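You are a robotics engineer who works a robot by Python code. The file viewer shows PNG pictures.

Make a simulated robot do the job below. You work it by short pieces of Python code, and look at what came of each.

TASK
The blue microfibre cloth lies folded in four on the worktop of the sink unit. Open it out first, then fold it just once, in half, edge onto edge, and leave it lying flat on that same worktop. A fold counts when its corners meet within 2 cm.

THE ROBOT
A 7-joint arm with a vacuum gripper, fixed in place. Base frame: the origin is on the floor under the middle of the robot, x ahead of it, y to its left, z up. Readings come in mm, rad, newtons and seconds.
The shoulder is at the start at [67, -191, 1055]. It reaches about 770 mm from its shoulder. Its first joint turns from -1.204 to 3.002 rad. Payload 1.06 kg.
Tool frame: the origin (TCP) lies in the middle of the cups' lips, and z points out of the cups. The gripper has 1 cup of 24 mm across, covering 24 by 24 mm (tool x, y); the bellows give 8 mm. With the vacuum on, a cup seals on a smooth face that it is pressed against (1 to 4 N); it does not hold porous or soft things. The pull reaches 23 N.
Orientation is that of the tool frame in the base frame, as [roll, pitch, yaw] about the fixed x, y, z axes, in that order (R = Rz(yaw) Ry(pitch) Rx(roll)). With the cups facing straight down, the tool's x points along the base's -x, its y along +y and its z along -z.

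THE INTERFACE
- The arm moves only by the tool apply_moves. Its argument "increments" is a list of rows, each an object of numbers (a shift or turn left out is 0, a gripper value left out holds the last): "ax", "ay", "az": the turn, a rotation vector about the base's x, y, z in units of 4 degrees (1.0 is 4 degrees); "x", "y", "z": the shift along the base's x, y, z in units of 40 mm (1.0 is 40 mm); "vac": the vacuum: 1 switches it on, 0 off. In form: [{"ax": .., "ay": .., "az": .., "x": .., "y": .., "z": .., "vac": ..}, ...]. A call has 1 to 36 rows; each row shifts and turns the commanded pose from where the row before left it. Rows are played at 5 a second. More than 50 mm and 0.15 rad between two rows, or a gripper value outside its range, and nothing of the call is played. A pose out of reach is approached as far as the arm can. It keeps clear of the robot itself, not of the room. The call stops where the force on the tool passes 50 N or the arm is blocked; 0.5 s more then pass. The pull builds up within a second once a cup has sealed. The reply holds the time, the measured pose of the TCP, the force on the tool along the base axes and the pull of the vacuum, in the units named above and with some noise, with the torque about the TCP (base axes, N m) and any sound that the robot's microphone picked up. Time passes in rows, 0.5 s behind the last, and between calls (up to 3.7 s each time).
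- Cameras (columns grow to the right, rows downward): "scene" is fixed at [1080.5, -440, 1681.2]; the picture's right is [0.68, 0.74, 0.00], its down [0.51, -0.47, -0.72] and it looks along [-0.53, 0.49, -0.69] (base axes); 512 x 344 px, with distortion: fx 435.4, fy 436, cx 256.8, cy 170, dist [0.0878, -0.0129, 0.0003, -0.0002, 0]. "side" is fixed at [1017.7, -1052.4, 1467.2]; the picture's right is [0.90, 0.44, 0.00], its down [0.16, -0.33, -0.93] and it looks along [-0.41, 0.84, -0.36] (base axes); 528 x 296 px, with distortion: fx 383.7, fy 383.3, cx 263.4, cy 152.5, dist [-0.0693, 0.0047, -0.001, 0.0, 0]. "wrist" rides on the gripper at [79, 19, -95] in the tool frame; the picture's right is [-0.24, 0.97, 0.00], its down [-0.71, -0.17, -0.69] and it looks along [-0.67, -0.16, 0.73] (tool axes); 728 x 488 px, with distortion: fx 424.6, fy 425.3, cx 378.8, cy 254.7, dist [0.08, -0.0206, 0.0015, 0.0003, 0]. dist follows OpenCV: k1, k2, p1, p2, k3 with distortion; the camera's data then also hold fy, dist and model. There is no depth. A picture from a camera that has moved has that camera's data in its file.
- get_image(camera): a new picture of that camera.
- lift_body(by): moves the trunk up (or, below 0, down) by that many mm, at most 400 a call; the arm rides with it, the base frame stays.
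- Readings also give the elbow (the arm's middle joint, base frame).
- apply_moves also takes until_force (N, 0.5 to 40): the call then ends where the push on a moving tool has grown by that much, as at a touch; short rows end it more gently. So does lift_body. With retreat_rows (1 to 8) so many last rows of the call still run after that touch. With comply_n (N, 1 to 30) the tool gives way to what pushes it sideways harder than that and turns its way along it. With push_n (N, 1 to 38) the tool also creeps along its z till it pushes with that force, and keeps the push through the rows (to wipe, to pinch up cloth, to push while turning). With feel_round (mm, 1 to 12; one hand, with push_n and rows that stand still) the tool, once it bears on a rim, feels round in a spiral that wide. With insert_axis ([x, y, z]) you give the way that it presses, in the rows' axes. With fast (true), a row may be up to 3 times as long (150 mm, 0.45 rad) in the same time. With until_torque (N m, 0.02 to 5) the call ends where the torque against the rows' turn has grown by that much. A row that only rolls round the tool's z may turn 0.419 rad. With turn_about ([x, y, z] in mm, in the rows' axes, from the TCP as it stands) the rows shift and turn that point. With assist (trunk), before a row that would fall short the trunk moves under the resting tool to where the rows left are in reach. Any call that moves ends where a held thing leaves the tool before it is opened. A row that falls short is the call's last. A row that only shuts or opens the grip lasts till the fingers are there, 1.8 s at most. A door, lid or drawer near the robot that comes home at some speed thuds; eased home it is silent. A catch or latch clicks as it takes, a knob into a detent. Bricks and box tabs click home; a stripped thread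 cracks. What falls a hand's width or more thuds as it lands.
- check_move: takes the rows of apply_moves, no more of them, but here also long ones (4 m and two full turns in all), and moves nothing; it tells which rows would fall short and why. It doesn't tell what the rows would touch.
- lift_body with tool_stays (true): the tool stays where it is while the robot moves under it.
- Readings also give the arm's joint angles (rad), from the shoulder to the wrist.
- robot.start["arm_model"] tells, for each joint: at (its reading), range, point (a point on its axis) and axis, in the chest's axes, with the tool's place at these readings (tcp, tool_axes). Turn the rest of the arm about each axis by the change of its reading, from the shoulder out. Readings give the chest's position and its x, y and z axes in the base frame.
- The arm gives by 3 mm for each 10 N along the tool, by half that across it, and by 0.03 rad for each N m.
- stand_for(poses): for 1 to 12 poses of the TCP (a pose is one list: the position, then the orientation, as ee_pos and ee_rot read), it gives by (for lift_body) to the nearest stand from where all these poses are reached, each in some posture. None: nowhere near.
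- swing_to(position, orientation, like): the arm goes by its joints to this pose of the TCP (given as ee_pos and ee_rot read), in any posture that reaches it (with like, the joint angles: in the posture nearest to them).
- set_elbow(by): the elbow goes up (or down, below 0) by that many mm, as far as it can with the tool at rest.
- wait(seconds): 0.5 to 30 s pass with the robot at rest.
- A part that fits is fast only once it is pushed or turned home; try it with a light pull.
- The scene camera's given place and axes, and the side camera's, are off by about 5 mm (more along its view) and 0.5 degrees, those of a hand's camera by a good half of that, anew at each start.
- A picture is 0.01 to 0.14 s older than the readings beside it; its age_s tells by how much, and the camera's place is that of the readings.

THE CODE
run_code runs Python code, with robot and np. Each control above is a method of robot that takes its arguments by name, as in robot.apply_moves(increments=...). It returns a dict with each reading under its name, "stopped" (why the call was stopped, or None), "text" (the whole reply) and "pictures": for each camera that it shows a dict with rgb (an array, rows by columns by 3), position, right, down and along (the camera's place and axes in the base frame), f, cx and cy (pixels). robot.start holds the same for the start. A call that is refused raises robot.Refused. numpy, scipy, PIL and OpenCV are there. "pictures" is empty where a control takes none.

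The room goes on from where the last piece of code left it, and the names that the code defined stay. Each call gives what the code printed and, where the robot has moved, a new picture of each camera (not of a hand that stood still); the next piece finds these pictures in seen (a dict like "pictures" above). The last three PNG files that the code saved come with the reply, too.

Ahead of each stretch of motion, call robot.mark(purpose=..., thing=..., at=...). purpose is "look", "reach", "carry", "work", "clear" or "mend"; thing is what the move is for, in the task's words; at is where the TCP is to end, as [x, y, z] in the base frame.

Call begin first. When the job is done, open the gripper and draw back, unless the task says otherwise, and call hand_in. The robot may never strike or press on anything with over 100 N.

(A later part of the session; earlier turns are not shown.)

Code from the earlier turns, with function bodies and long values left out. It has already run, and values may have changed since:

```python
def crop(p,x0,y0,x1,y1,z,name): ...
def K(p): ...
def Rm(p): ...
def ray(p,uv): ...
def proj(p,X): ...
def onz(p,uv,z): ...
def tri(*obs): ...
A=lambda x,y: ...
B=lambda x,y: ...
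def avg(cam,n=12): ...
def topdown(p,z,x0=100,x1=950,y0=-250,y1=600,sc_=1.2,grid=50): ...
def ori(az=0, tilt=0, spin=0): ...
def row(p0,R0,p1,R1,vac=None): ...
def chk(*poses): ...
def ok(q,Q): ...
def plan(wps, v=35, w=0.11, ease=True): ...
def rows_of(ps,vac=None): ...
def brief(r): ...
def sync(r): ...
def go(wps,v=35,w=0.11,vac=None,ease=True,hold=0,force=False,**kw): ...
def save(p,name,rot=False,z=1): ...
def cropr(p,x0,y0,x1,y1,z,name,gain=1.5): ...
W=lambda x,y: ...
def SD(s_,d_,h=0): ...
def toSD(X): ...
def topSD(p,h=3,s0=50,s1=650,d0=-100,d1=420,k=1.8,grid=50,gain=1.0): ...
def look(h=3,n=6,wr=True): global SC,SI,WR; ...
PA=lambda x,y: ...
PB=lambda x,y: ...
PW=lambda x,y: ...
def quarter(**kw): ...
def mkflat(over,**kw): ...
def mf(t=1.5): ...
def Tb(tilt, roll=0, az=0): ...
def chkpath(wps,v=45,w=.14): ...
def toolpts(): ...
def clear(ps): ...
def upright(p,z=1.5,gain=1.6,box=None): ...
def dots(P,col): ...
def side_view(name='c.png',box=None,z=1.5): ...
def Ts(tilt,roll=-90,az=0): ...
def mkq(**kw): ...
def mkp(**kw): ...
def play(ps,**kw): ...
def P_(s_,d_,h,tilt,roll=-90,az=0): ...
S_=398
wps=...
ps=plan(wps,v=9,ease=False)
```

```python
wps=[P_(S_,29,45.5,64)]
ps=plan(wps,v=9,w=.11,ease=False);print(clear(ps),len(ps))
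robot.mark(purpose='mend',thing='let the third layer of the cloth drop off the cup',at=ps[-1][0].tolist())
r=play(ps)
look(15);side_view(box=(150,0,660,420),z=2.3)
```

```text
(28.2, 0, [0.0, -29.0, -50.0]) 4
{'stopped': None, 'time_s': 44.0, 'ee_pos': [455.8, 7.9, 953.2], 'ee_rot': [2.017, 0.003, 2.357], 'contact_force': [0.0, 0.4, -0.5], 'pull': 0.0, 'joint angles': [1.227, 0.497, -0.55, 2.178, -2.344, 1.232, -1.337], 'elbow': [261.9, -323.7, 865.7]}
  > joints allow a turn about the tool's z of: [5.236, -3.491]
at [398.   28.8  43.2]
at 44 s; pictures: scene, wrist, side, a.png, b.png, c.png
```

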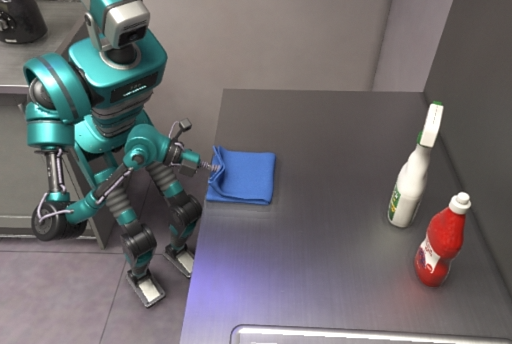

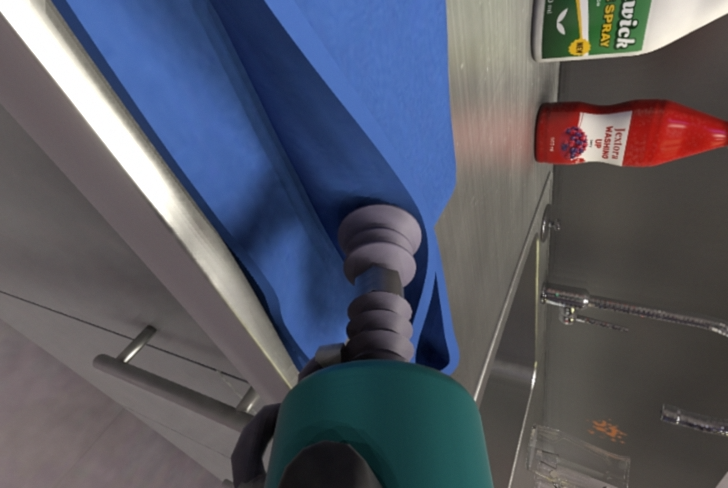

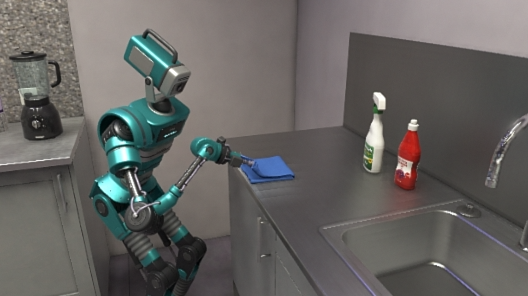

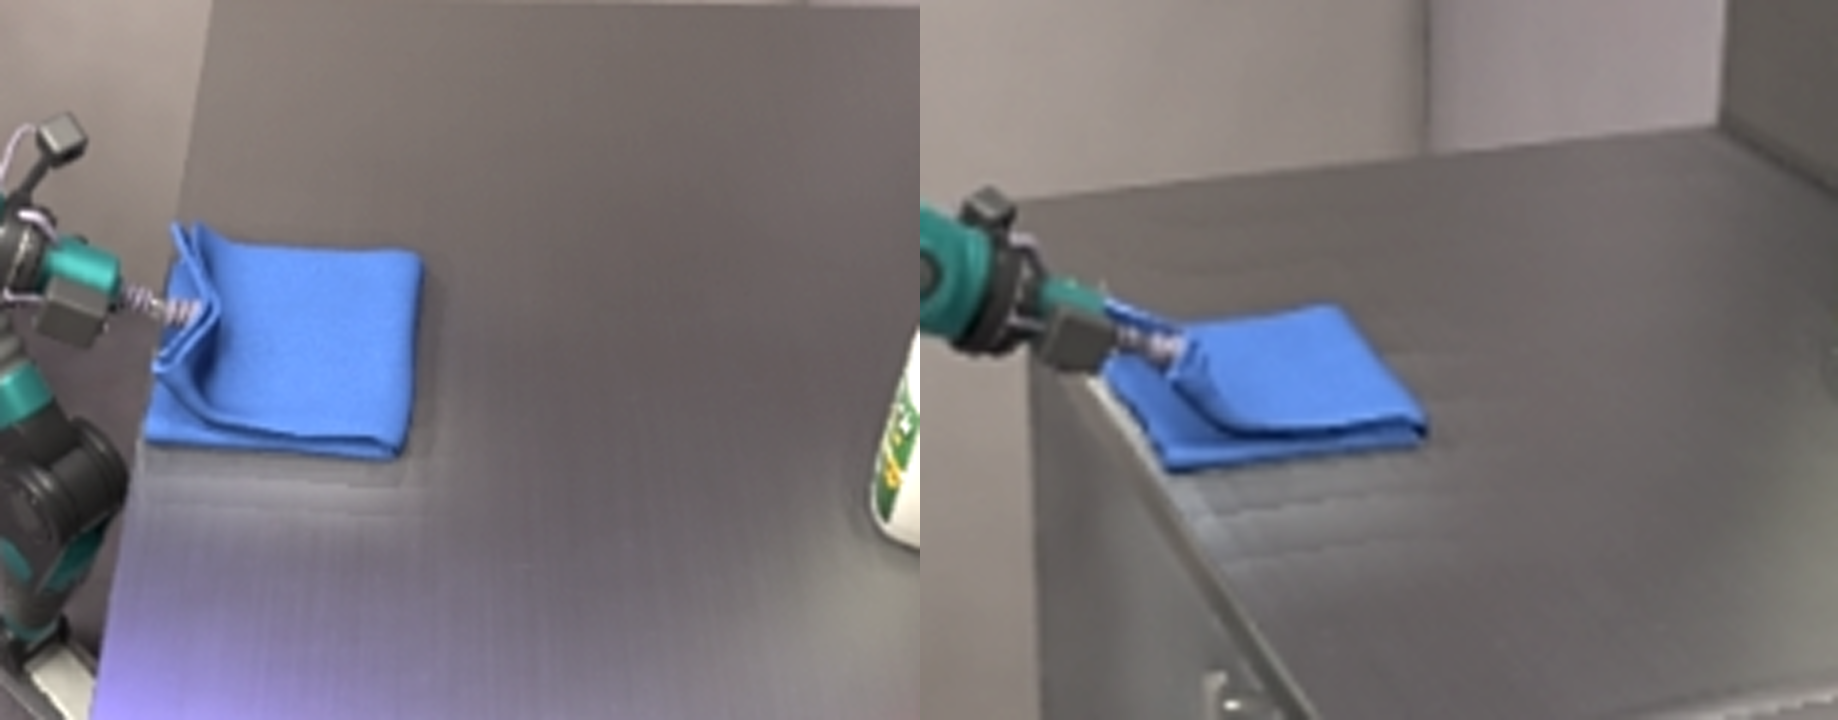

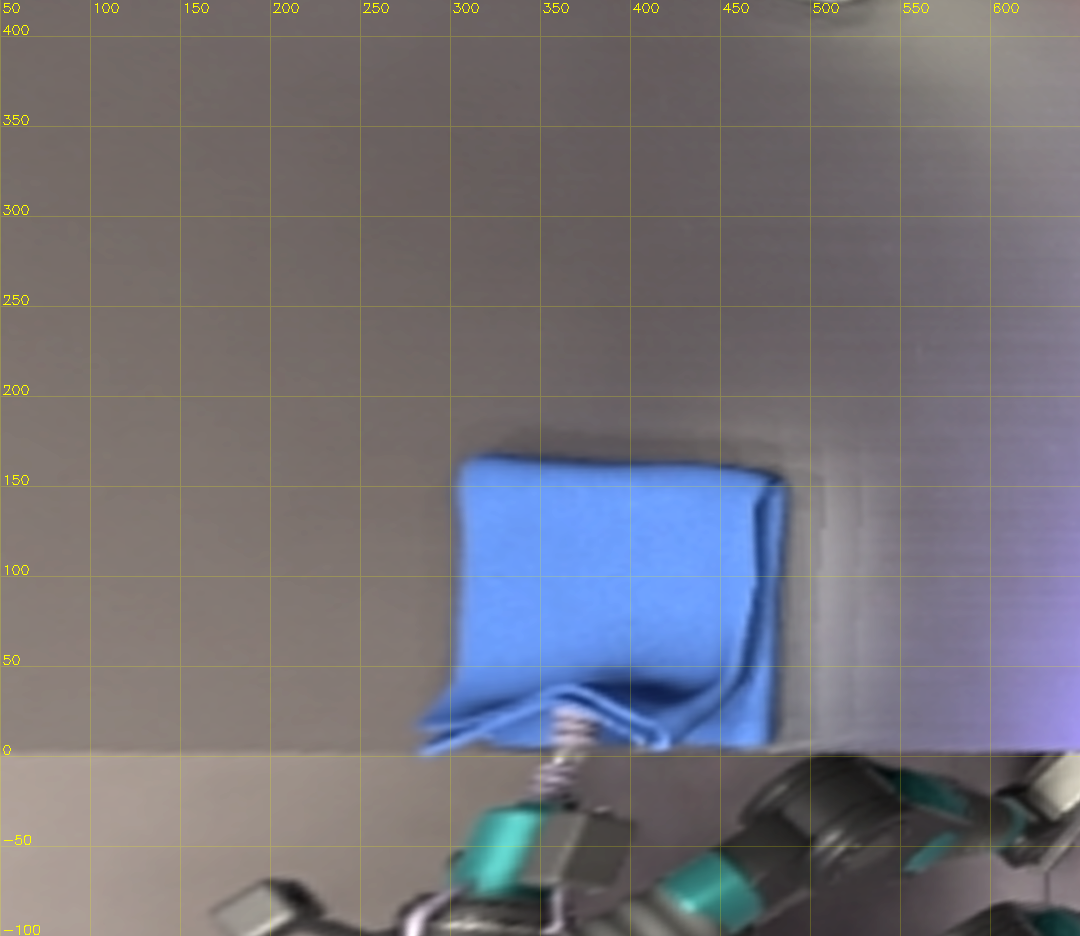

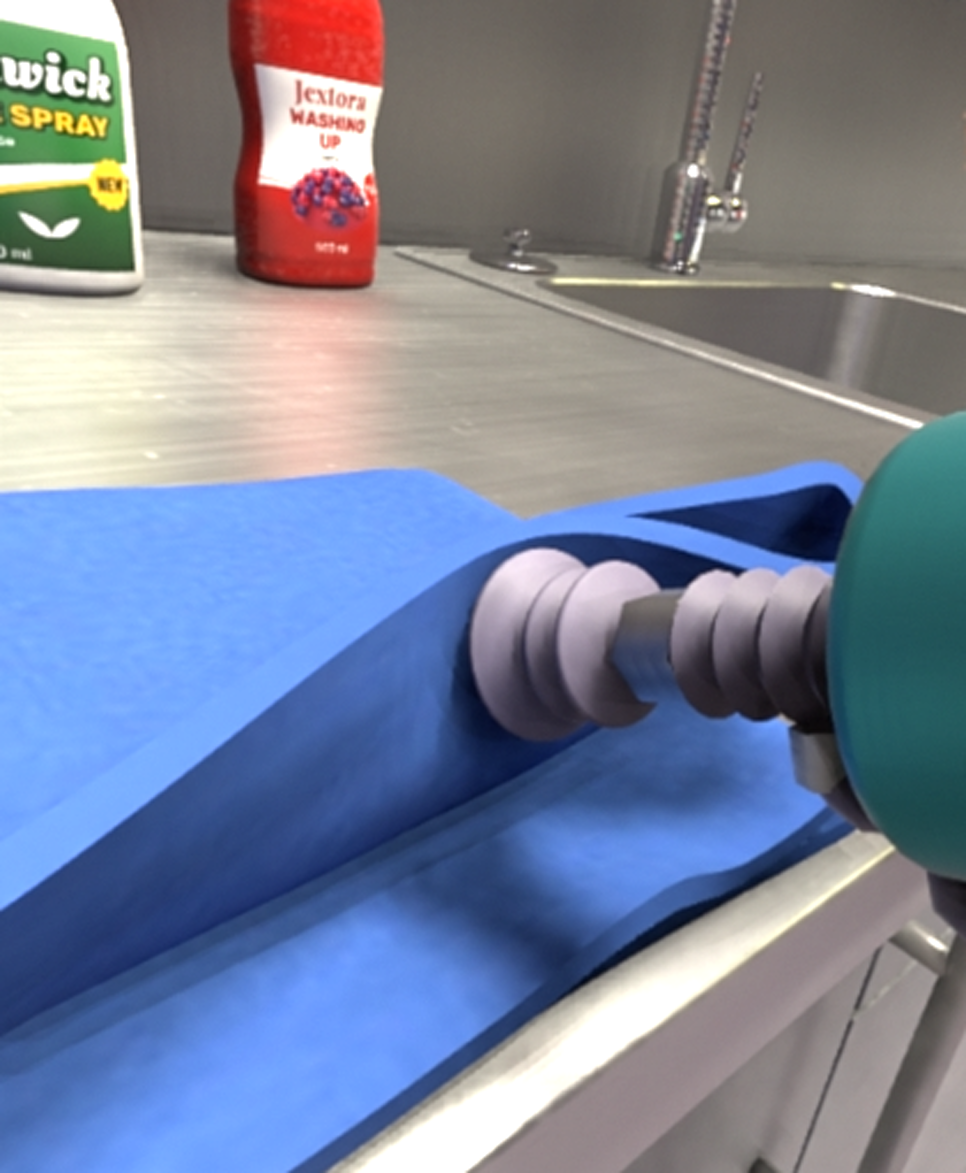

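```python
wps=[P_(S_,42,43,84),P_(S_,58,46,92),P_(S_,88,49,88)]
ps=plan(wps,v=14,w=.13,ease=False);print(clear(ps),len(ps))
robot.mark(purpose='work',thing='open the cloth: turn its top pair of layers over',at=ps[-1][0].tolist())
r=play(ps)
look(15);side_view(box=(150,0,660,420),z=2.3)
```

```text
(16.6, 4, [0.0, -29.0, -50.0]) 7
{'stopped': None, 'time_s': 45.9, 'ee_pos': [497.9, 49.1, 957.0], 'ee_rot': [1.598, 0.004, 2.354], 'contact_force': [-0.3, -0.3, -0.1], 'pull': 0.1, 'joint angles': [1.079, 0.394, -0.588, 2.005, -2.519, 0.637, -1.464], 'elbow': [238.2, -291.5, 828.0]}
  > joints allow a turn about the tool's z of: [5.411, -2.269]
at [398.7  87.7  47. ]
at 46 s; pictures: scene, wrist, side, a.png, b.png, c.png
```

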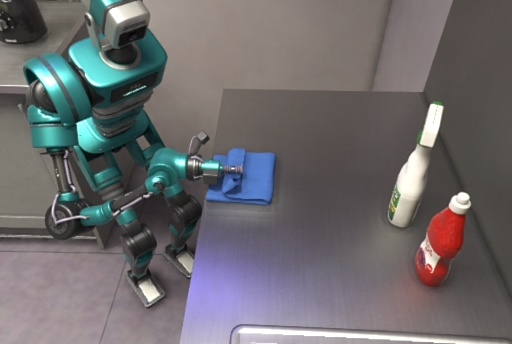

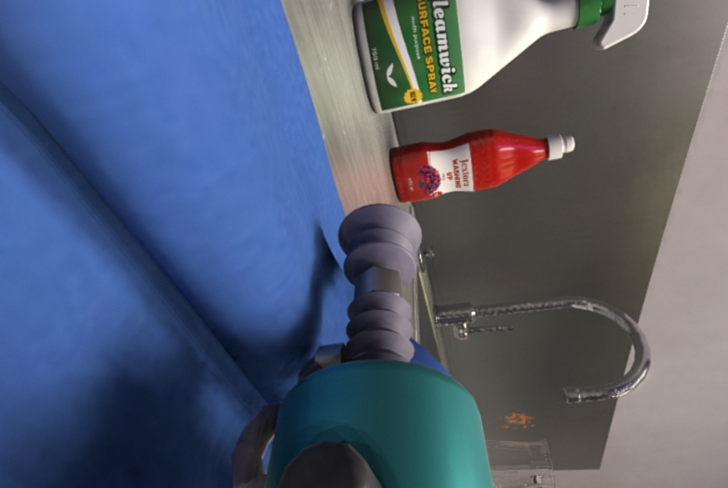

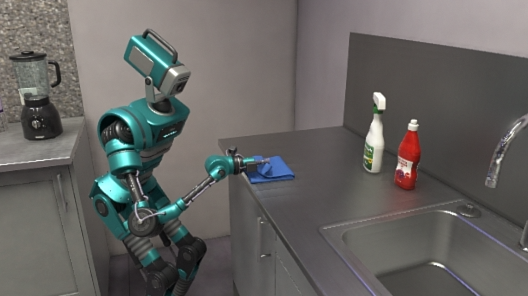

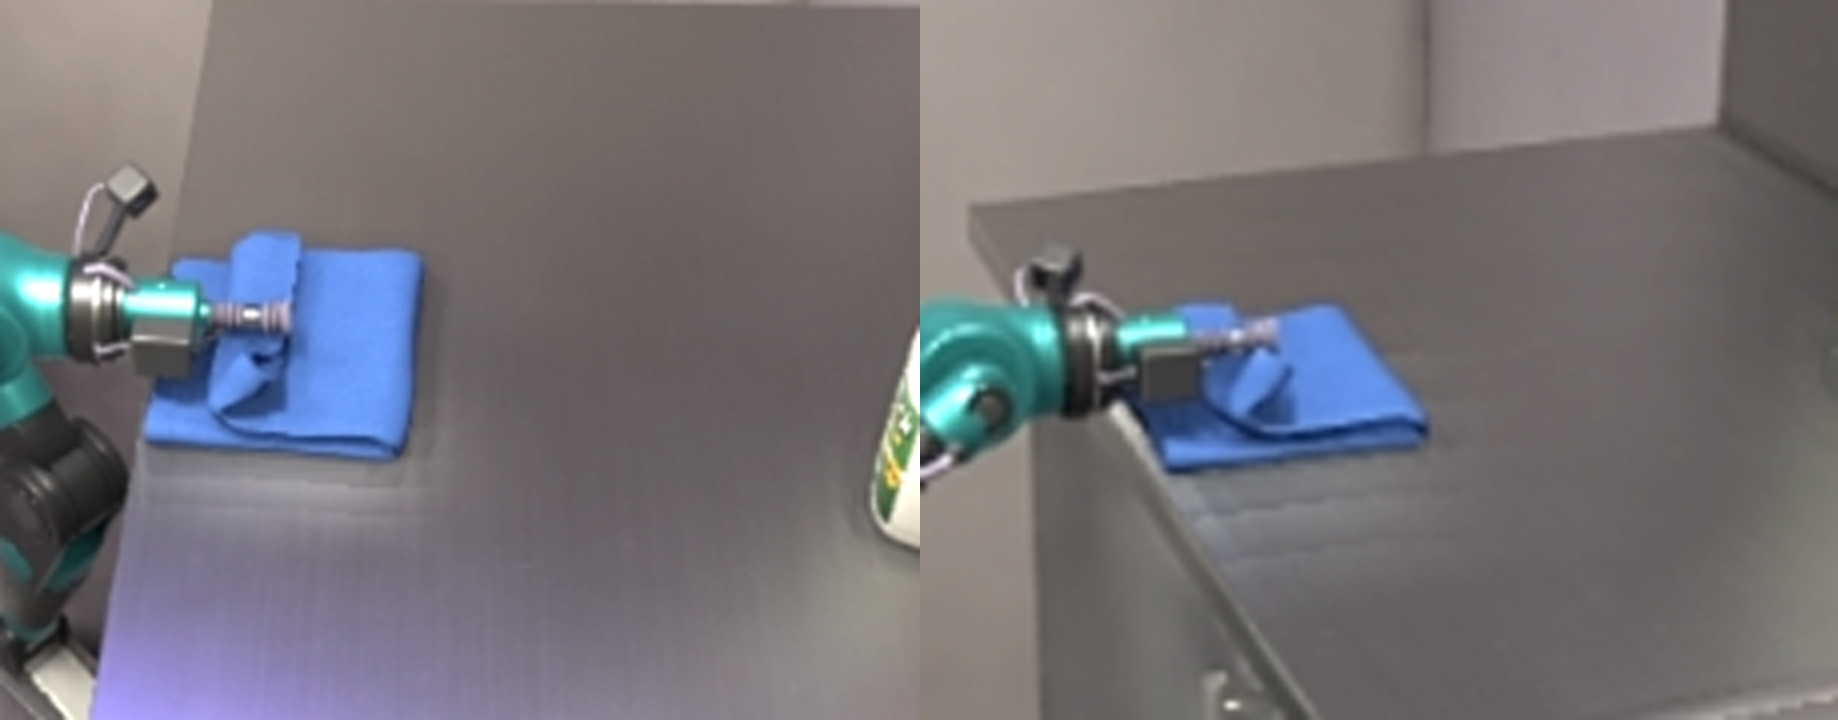

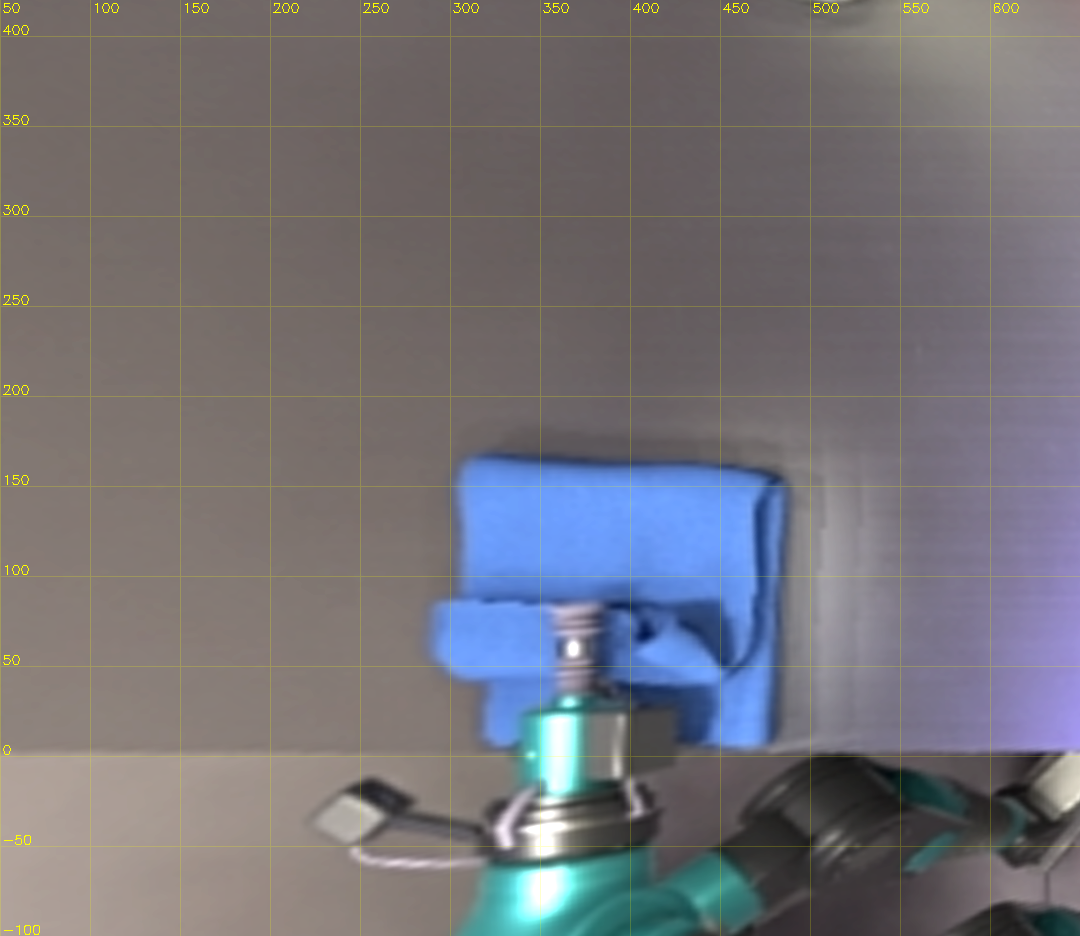

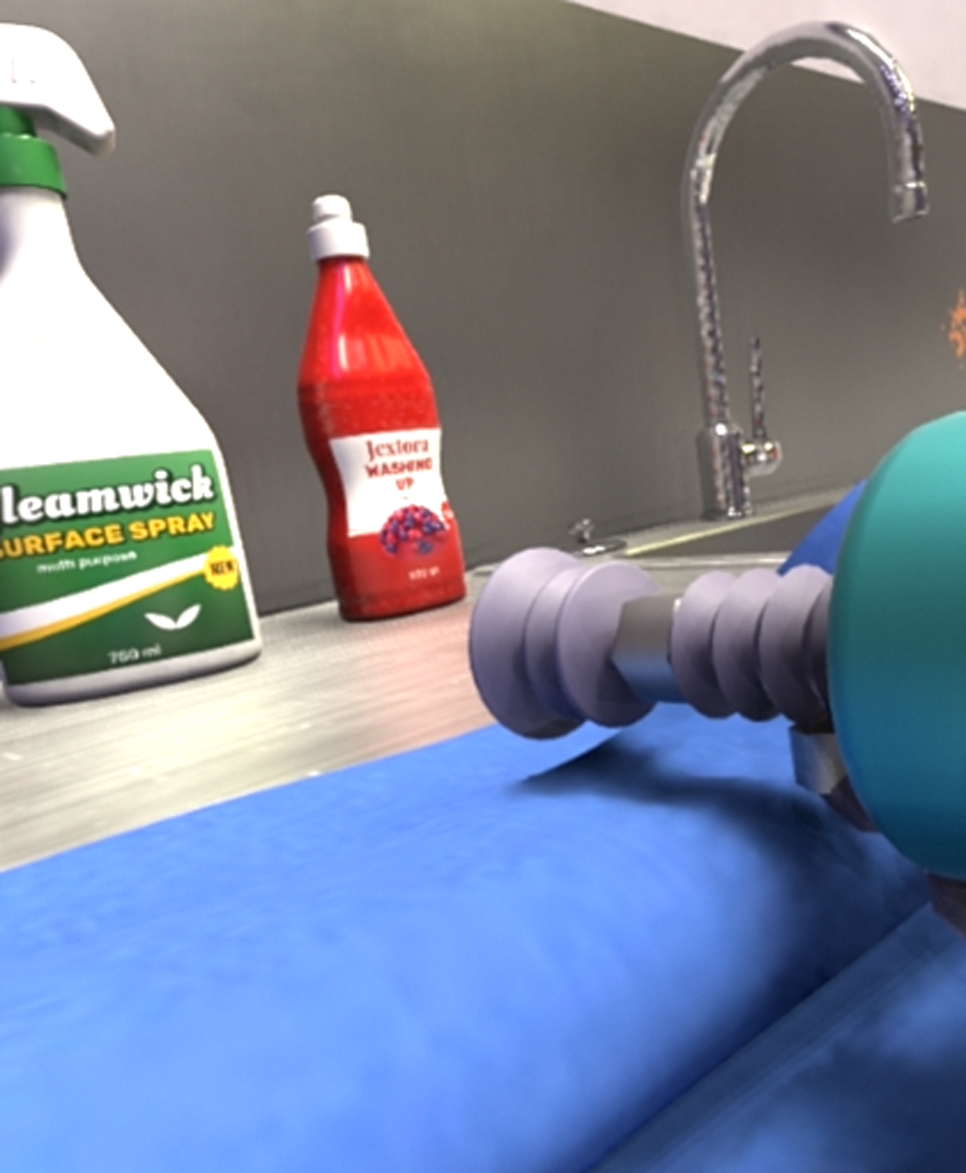

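```python
wps=[P_(S_,80,46,76),P_(S_,81,39,66),P_(S_,112,38.5,66)]
ps=plan(wps,v=9,w=.12,ease=False);print(clear(ps),len(ps))
robot.mark(purpose='work',thing='open the cloth: draw its turned flap on',at=ps[-1][0].tolist())
r=play(ps)
look(15);side_view(box=(150,0,660,420),z=2.3)
```

```text
(26.1, 0, [0.0, -29.0, -50.0]) 7
{'stopped': None, 'time_s': 47.6, 'ee_pos': [514.4, 66.6, 946.4], 'ee_rot': [1.984, 0.005, 2.356], 'contact_force': [-0.5, -0.2, 0.1], 'pull': 0.0, 'joint angles': [1.309, 0.309, -0.644, 1.888, -2.447, 1.103, -1.422], 'elbow': [292.9, -265.5, 867.1]}
  > joints allow a turn about the tool's z of: [5.236, -3.491]
at [398.  111.7  36.4]
at 48 s; pictures: scene, wrist, side, a.png, b.png, c.png
```

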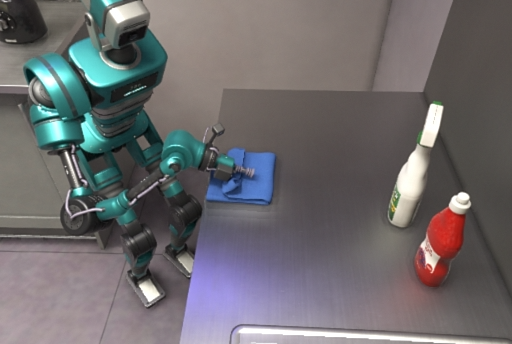

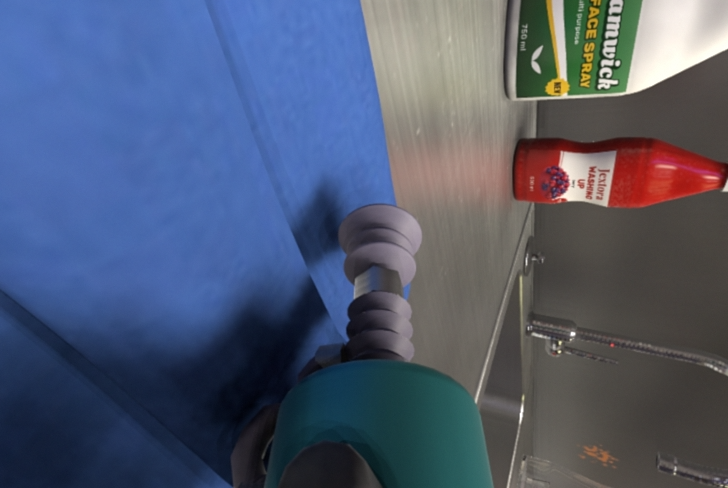

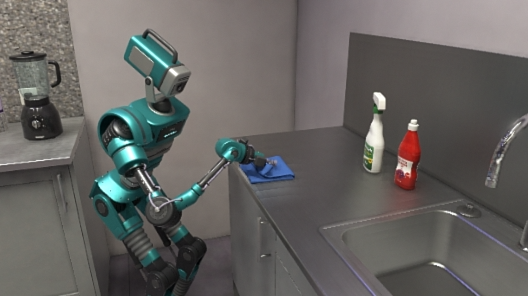

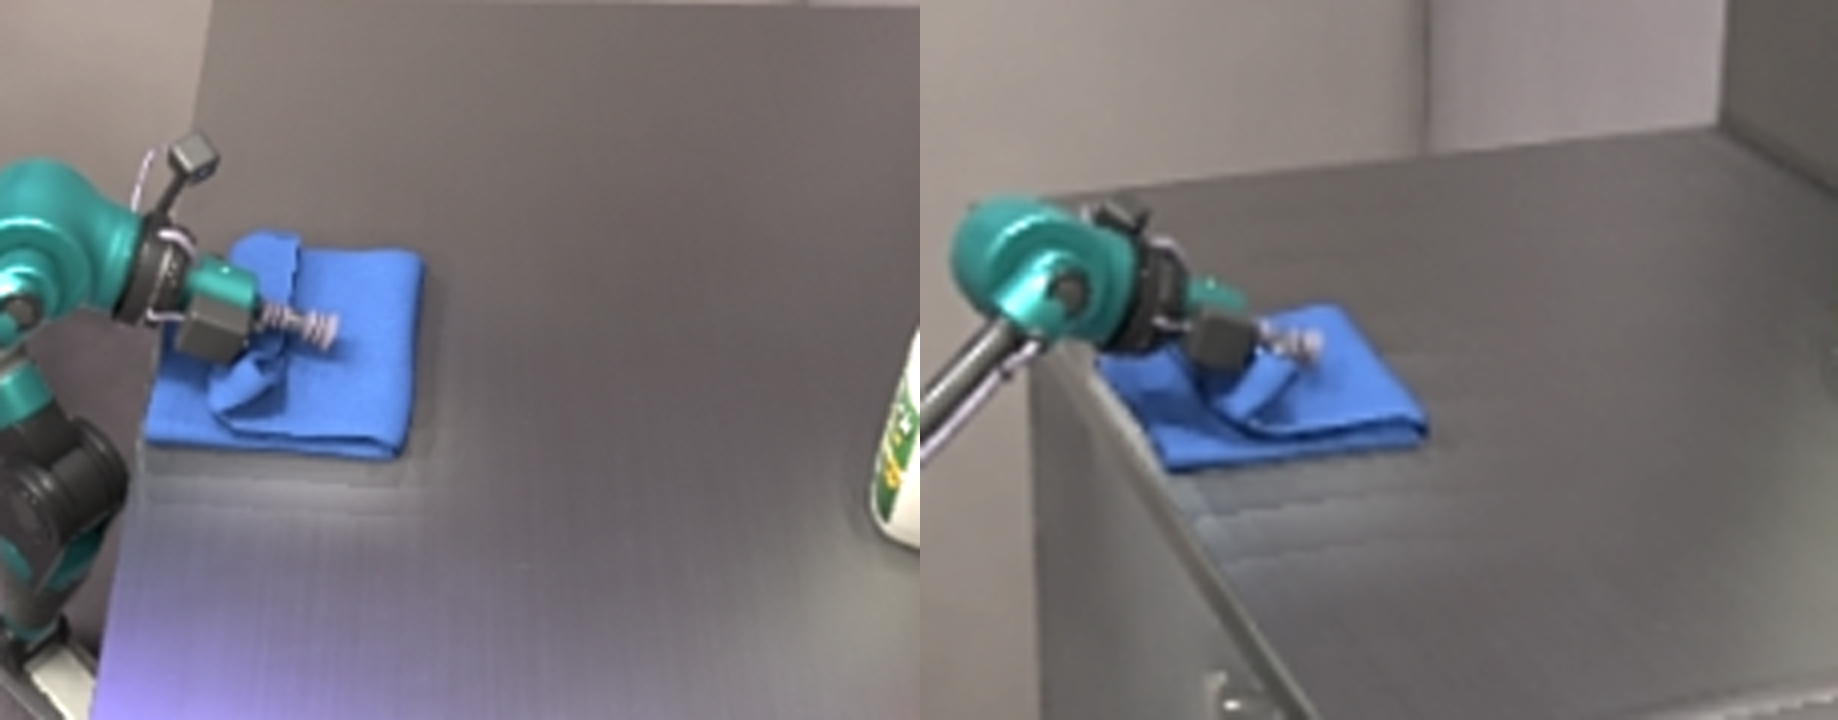

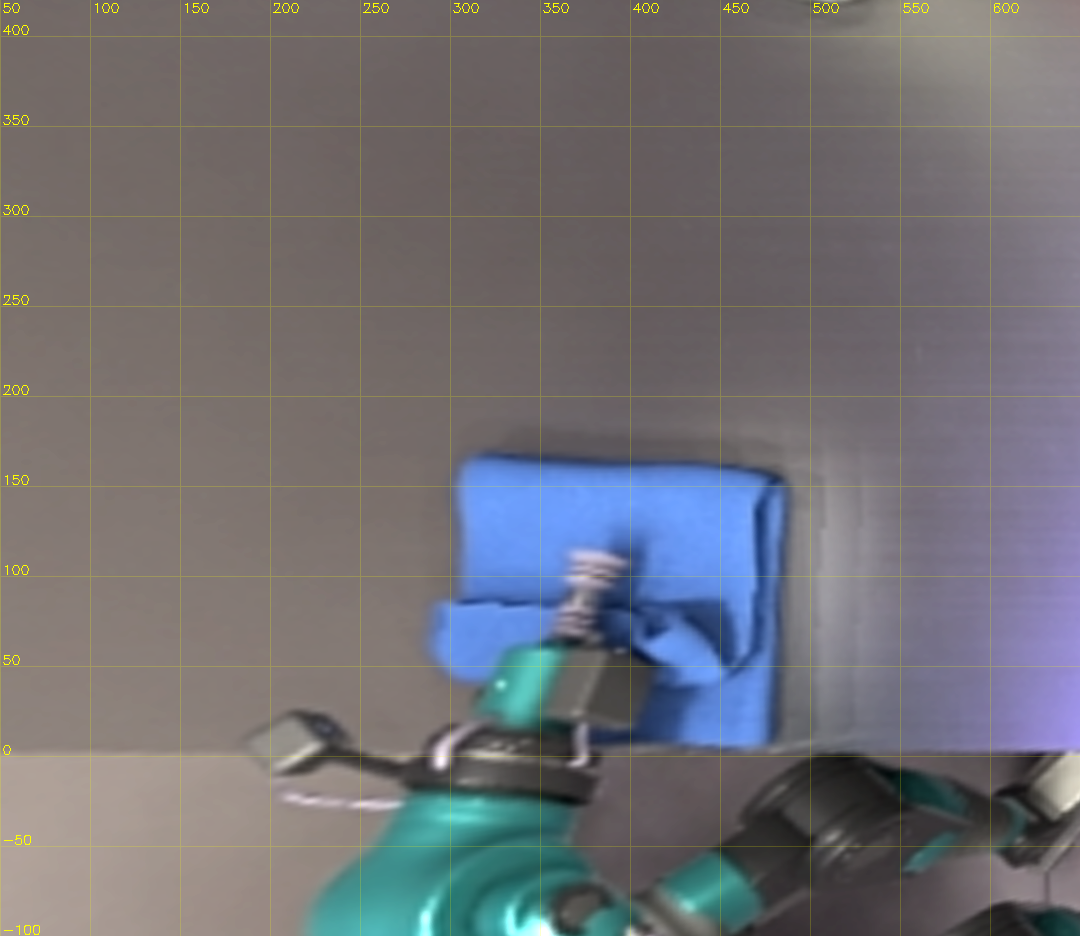

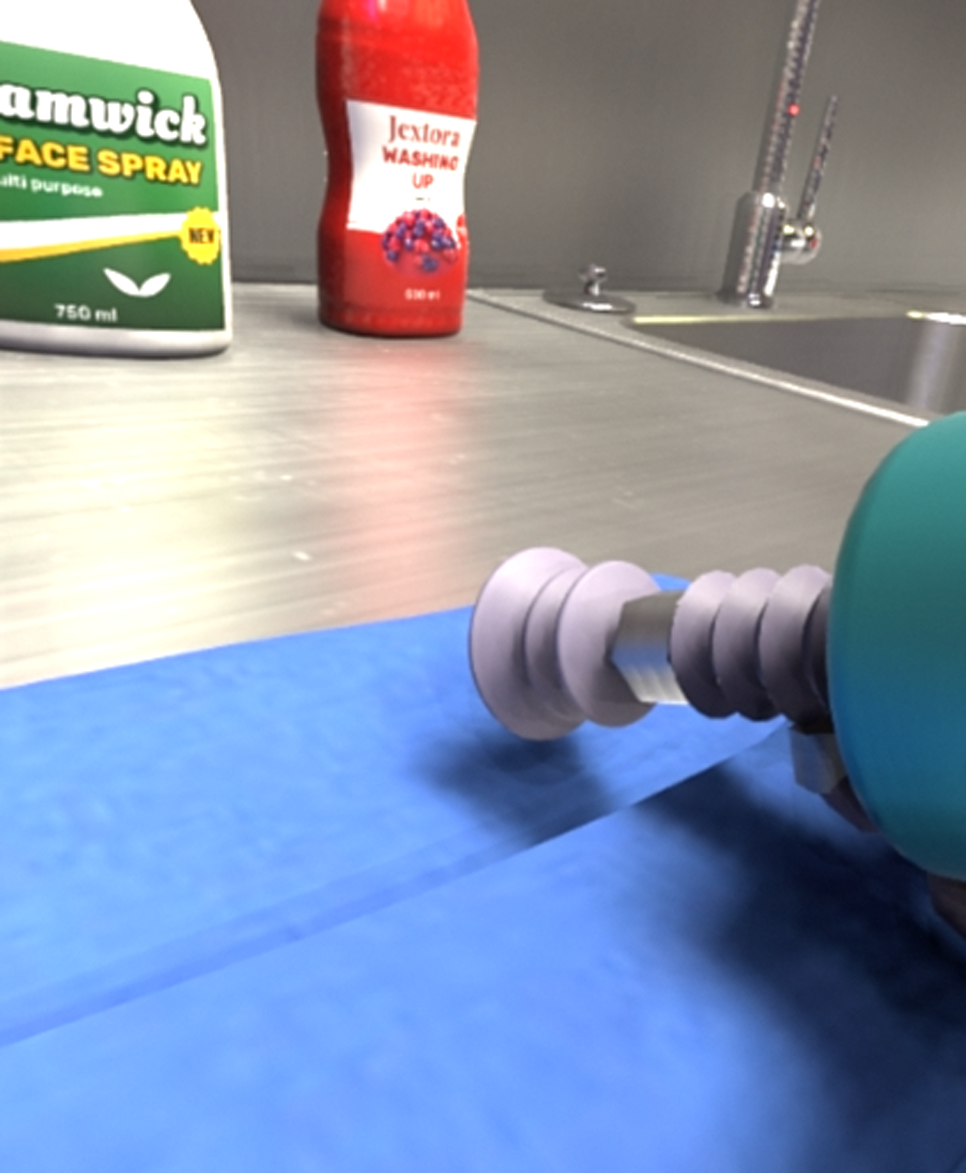

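```python
wps=[P_(392,100,48,62),P_(386,72,48,58),P_(386,72,36,58),P_(386,82,34,58),P_(386,104,34,58)]
ps=plan(wps,v=11,w=.12,ease=False);print(clear(ps),len(ps))
robot.mark(purpose='work',thing='open the cloth: draw its turned flap on',at=ps[-1][0].tolist())
r=play(ps);mf(1.0)
look(15);side_view(box=(150,0,660,420),z=2.3)
```

```text
(23.8, 6, [-0.0, -12.0, 0.0]) 9
{'stopped': None, 'time_s': 49.8, 'ee_pos': [500.8, 67.6, 944.3], 'ee_rot': [2.122, 0.004, 2.356], 'contact_force': [-0.3, -1.1, -0.2], 'pull': 0.0, 'joint angles': [1.367, 0.279, -0.665, 1.897, -2.433, 1.295, -1.375], 'elbow': [303.0, -258.7, 878.4]}
  > joints allow a turn about the tool's z of: [5.061, -3.665]
at [387.6 102.8  34.3]
[387.6 103.   34.3] ['mean force: [-0.53, -0.43, 0.56]'] pull 0.0
at 51 s; pictures: scene, wrist, side, a.png, b.png, c.png
```

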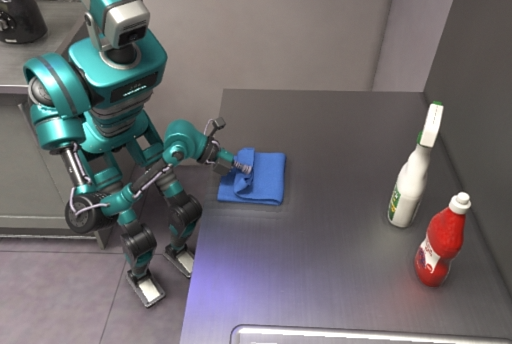

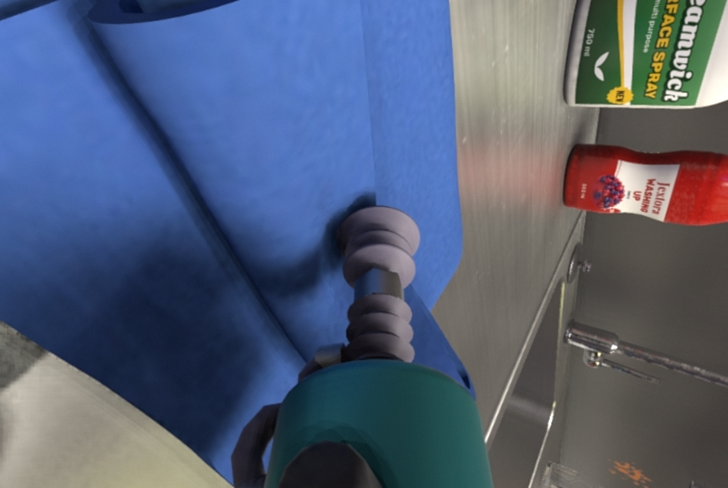

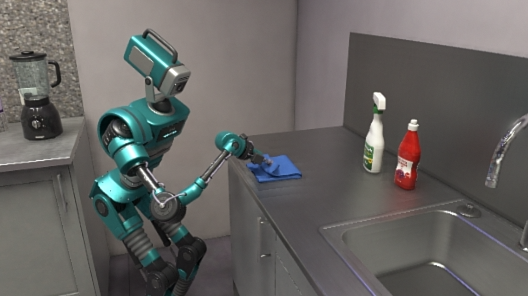

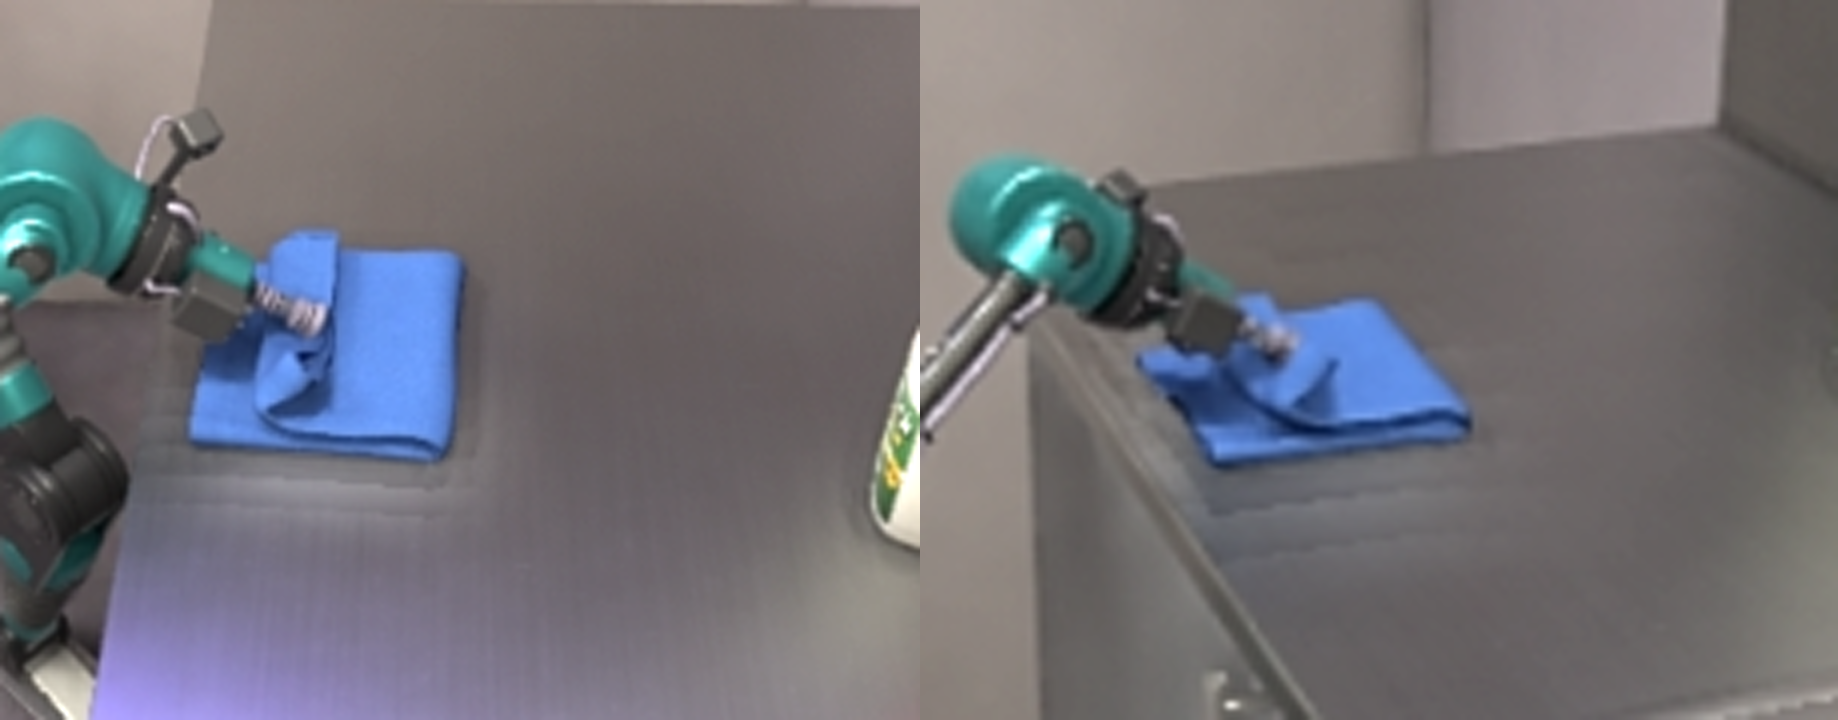

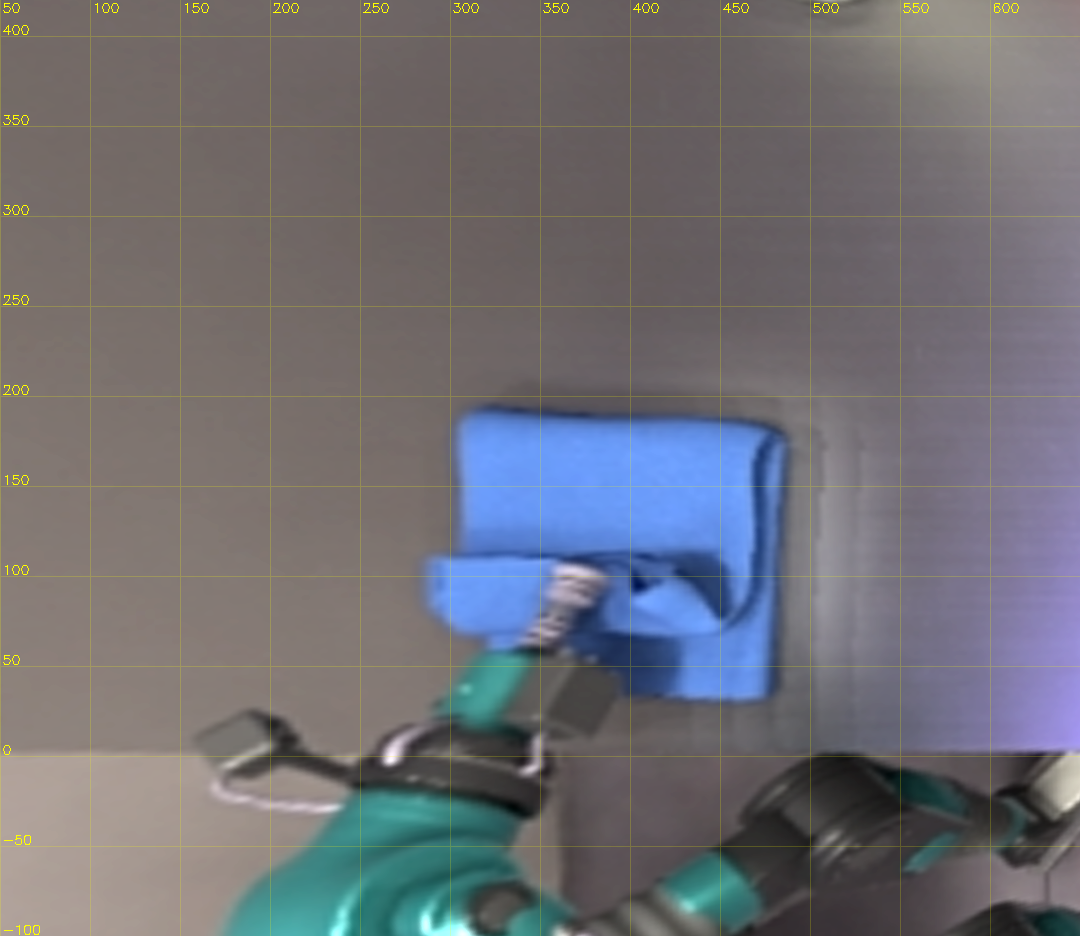

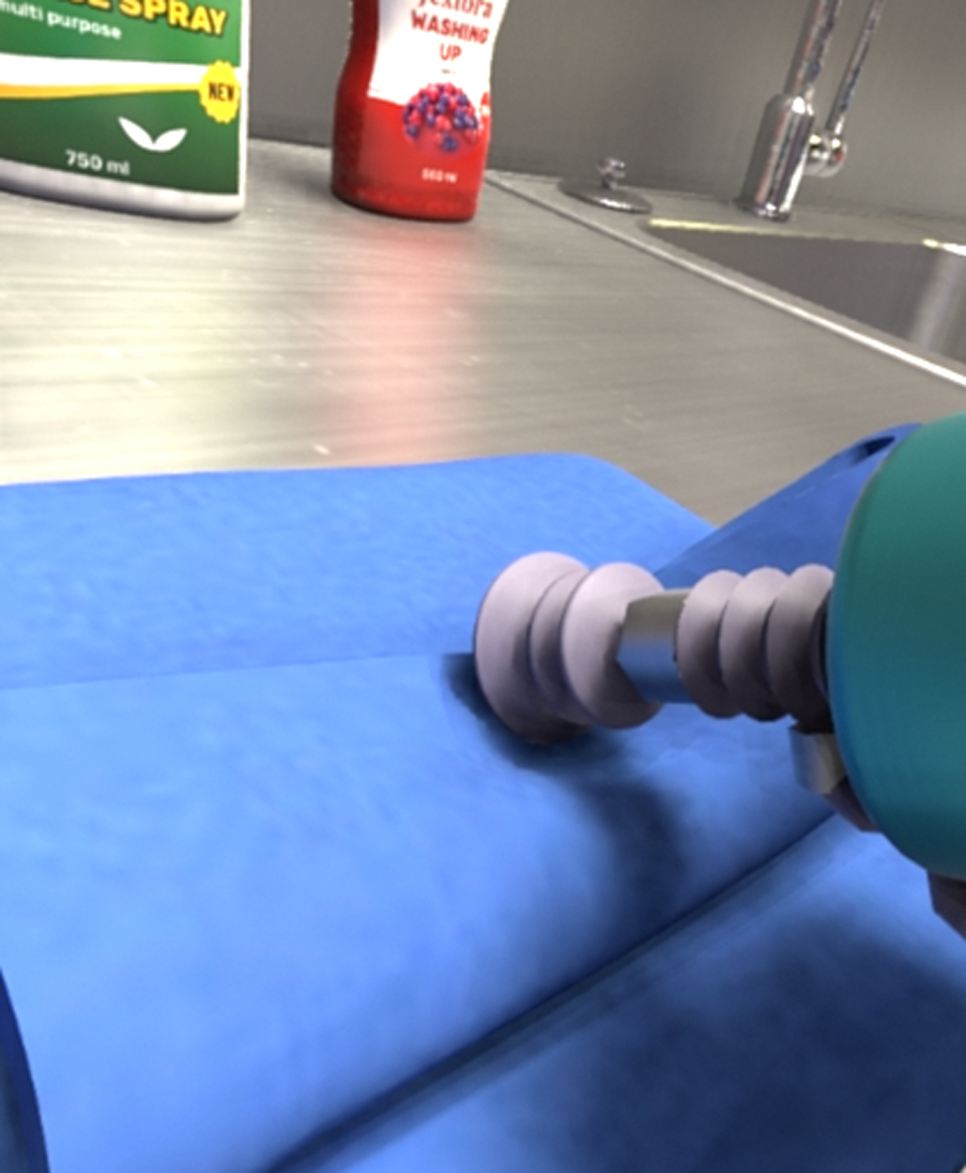

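```python
def trailer(P0,phi0,segs,ell,n=200):
    # phi: heading (axle->pin) in deg, ccw from +s; segs: (dphi, axle travel)
    u=lambda a:np.array([np.cos(np.radians(a)),np.sin(np.radians(a))])
    A=np.array(P0,float)-ell*u(phi0);a=phi0;out=[]
    for da,tr in segs:
        for i in range(n):
            A=A+u(a+da/n/2)*tr/n;a+=da/n
            if i%20==19:out.append((A+ell*u(a),a))
    return out
tr=trailer((393,46),-90,[(-45,35),(-45,25),(-45,-25),(-45,-70)],110)
for p_,a in tr[4::5]:
    u=np.array([np.cos(np.radians(a)),np.sin(np.radians(a))]);v=np.array([-u[1],u[0]])
    cs=[p_+u*x+v*y for x in(15,-143) for y in(-85,85)]
    print(p_.round(),round(a),'com',(p_-63*u).round(),'min d',min(c[1] for c in cs).round())
appr=[P_(388,92,60,50),P_(392,52,48,12),P_(393,46,24,0)]
turn=[P_(p_[0],p_[1],2,0,-90+(a+90)) for p_,a in tr[4::5]]
print(chkpath(appr+[P_(393,46,2,0)]+turn+[P_(400,15,2,0,-270),P_(400,160,2,0,-270)]))
```

```text
[348.  37.] -112 com [372.  96.] min d -9.0
[302.  47.] -135 com [347.  91.] min d -24.0
[268.  75.] -157 com [326. 100.] min d -9.0
[247. 115.] -180 com [310. 115.] min d 30.0
[268. 155.] -202 com [326. 131.] min d 22.0
[302. 184.] -225 com [347. 139.] min d 22.0
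[357. 179.] -247 com [381. 120.] min d 14.0
[406. 153.] -270 com [406.  90.] min d 10.0
would fall short: row 10 (row 10: joint 2 at its end (1 is at the shoulder); short by 7.0 mm and 0.052 rad; another posture of the arm reaches the last pose; with assist the robot looks for a place from which the rows are in reach)
at 51 s; pictures: scene, wrist, side
```

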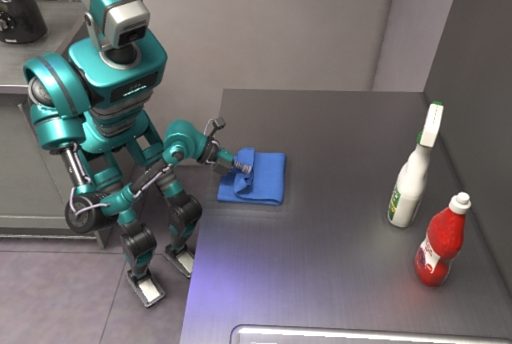

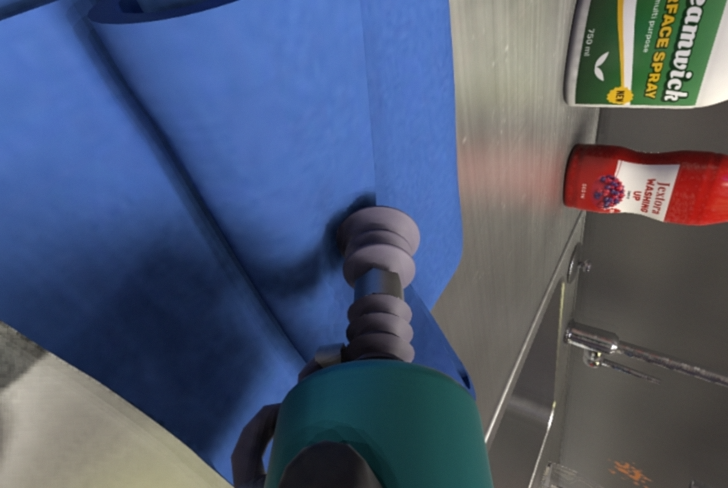

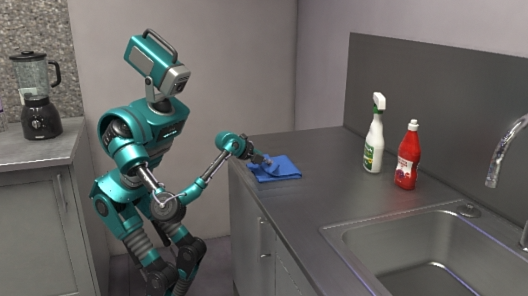

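```python
def touch(s_,d_,h_end,R,f=4.0):
    rows=rows_of(plan([(SD(s_,d_,h_end),R)],v=4,ease=False))
    r=robot.apply_moves(increments=rows,until_force=f);brief(r);sync(r);return r
ps=plan(appr,v=30,w=.14);print(clear(ps),len(ps))
robot.mark(purpose='reach',thing='bare strip of the lower pair of the cloth',at=SD(393,46,2).tolist())
r=play(ps)
r=touch(393,46,-3,Tb(0,-90),4.0);mf(0.6)
look(9)
```

```text
(24.0, 8, [12.0, 0.0, 0.0]) 9
{'stopped': None, 'time_s': 53.0, 'ee_pos': [464.4, 22.9, 933.3], 'ee_rot': [3.141, 0.0, 2.358], 'contact_force': [-0.5, -0.1, 0.6], 'pull': 0.0, 'joint angles': [1.927, 0.187, -1.108, 1.346, -1.84, 1.948, -1.286], 'elbow': [366.4, -224.1, 1021.9]}
  > joints allow a turn about the tool's z of: [4.189, -1.745]
at [393.5  45.5  23.3]
{'stopped': "stopped in row 7: the force on the tool changed by as much as was asked; the commanded pose now lies on the row's line, as far along as the tool got", 'time_s': 55.1, 'ee_pos': [463.5, 25.0, 911.3], 'ee_rot': [3.139, 0.0, 2.358], 'contact_force': [0.8, 0.0, 4.0], 'pull': 0.1, 'joint angles': [2.0, 0.23, -1.311, 1.353, -1.71, 1.784, -1.262], 'elbow': [366.2, -230.4, 1036.5]}
  > joints allow a turn about the tool's z of: [4.189, -1.745]
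  > stopped in row 7: the force on the tool changed by as much as was asked; the commanded pose now lies on the row's line, as far along as the tool got
[391.4  46.3   1.3] ['mean force: [0.11, -0.56, 3.56]'] pull 0.1
at 56 s; pictures: scene, wrist, side, a.png, b.png, c.png
```

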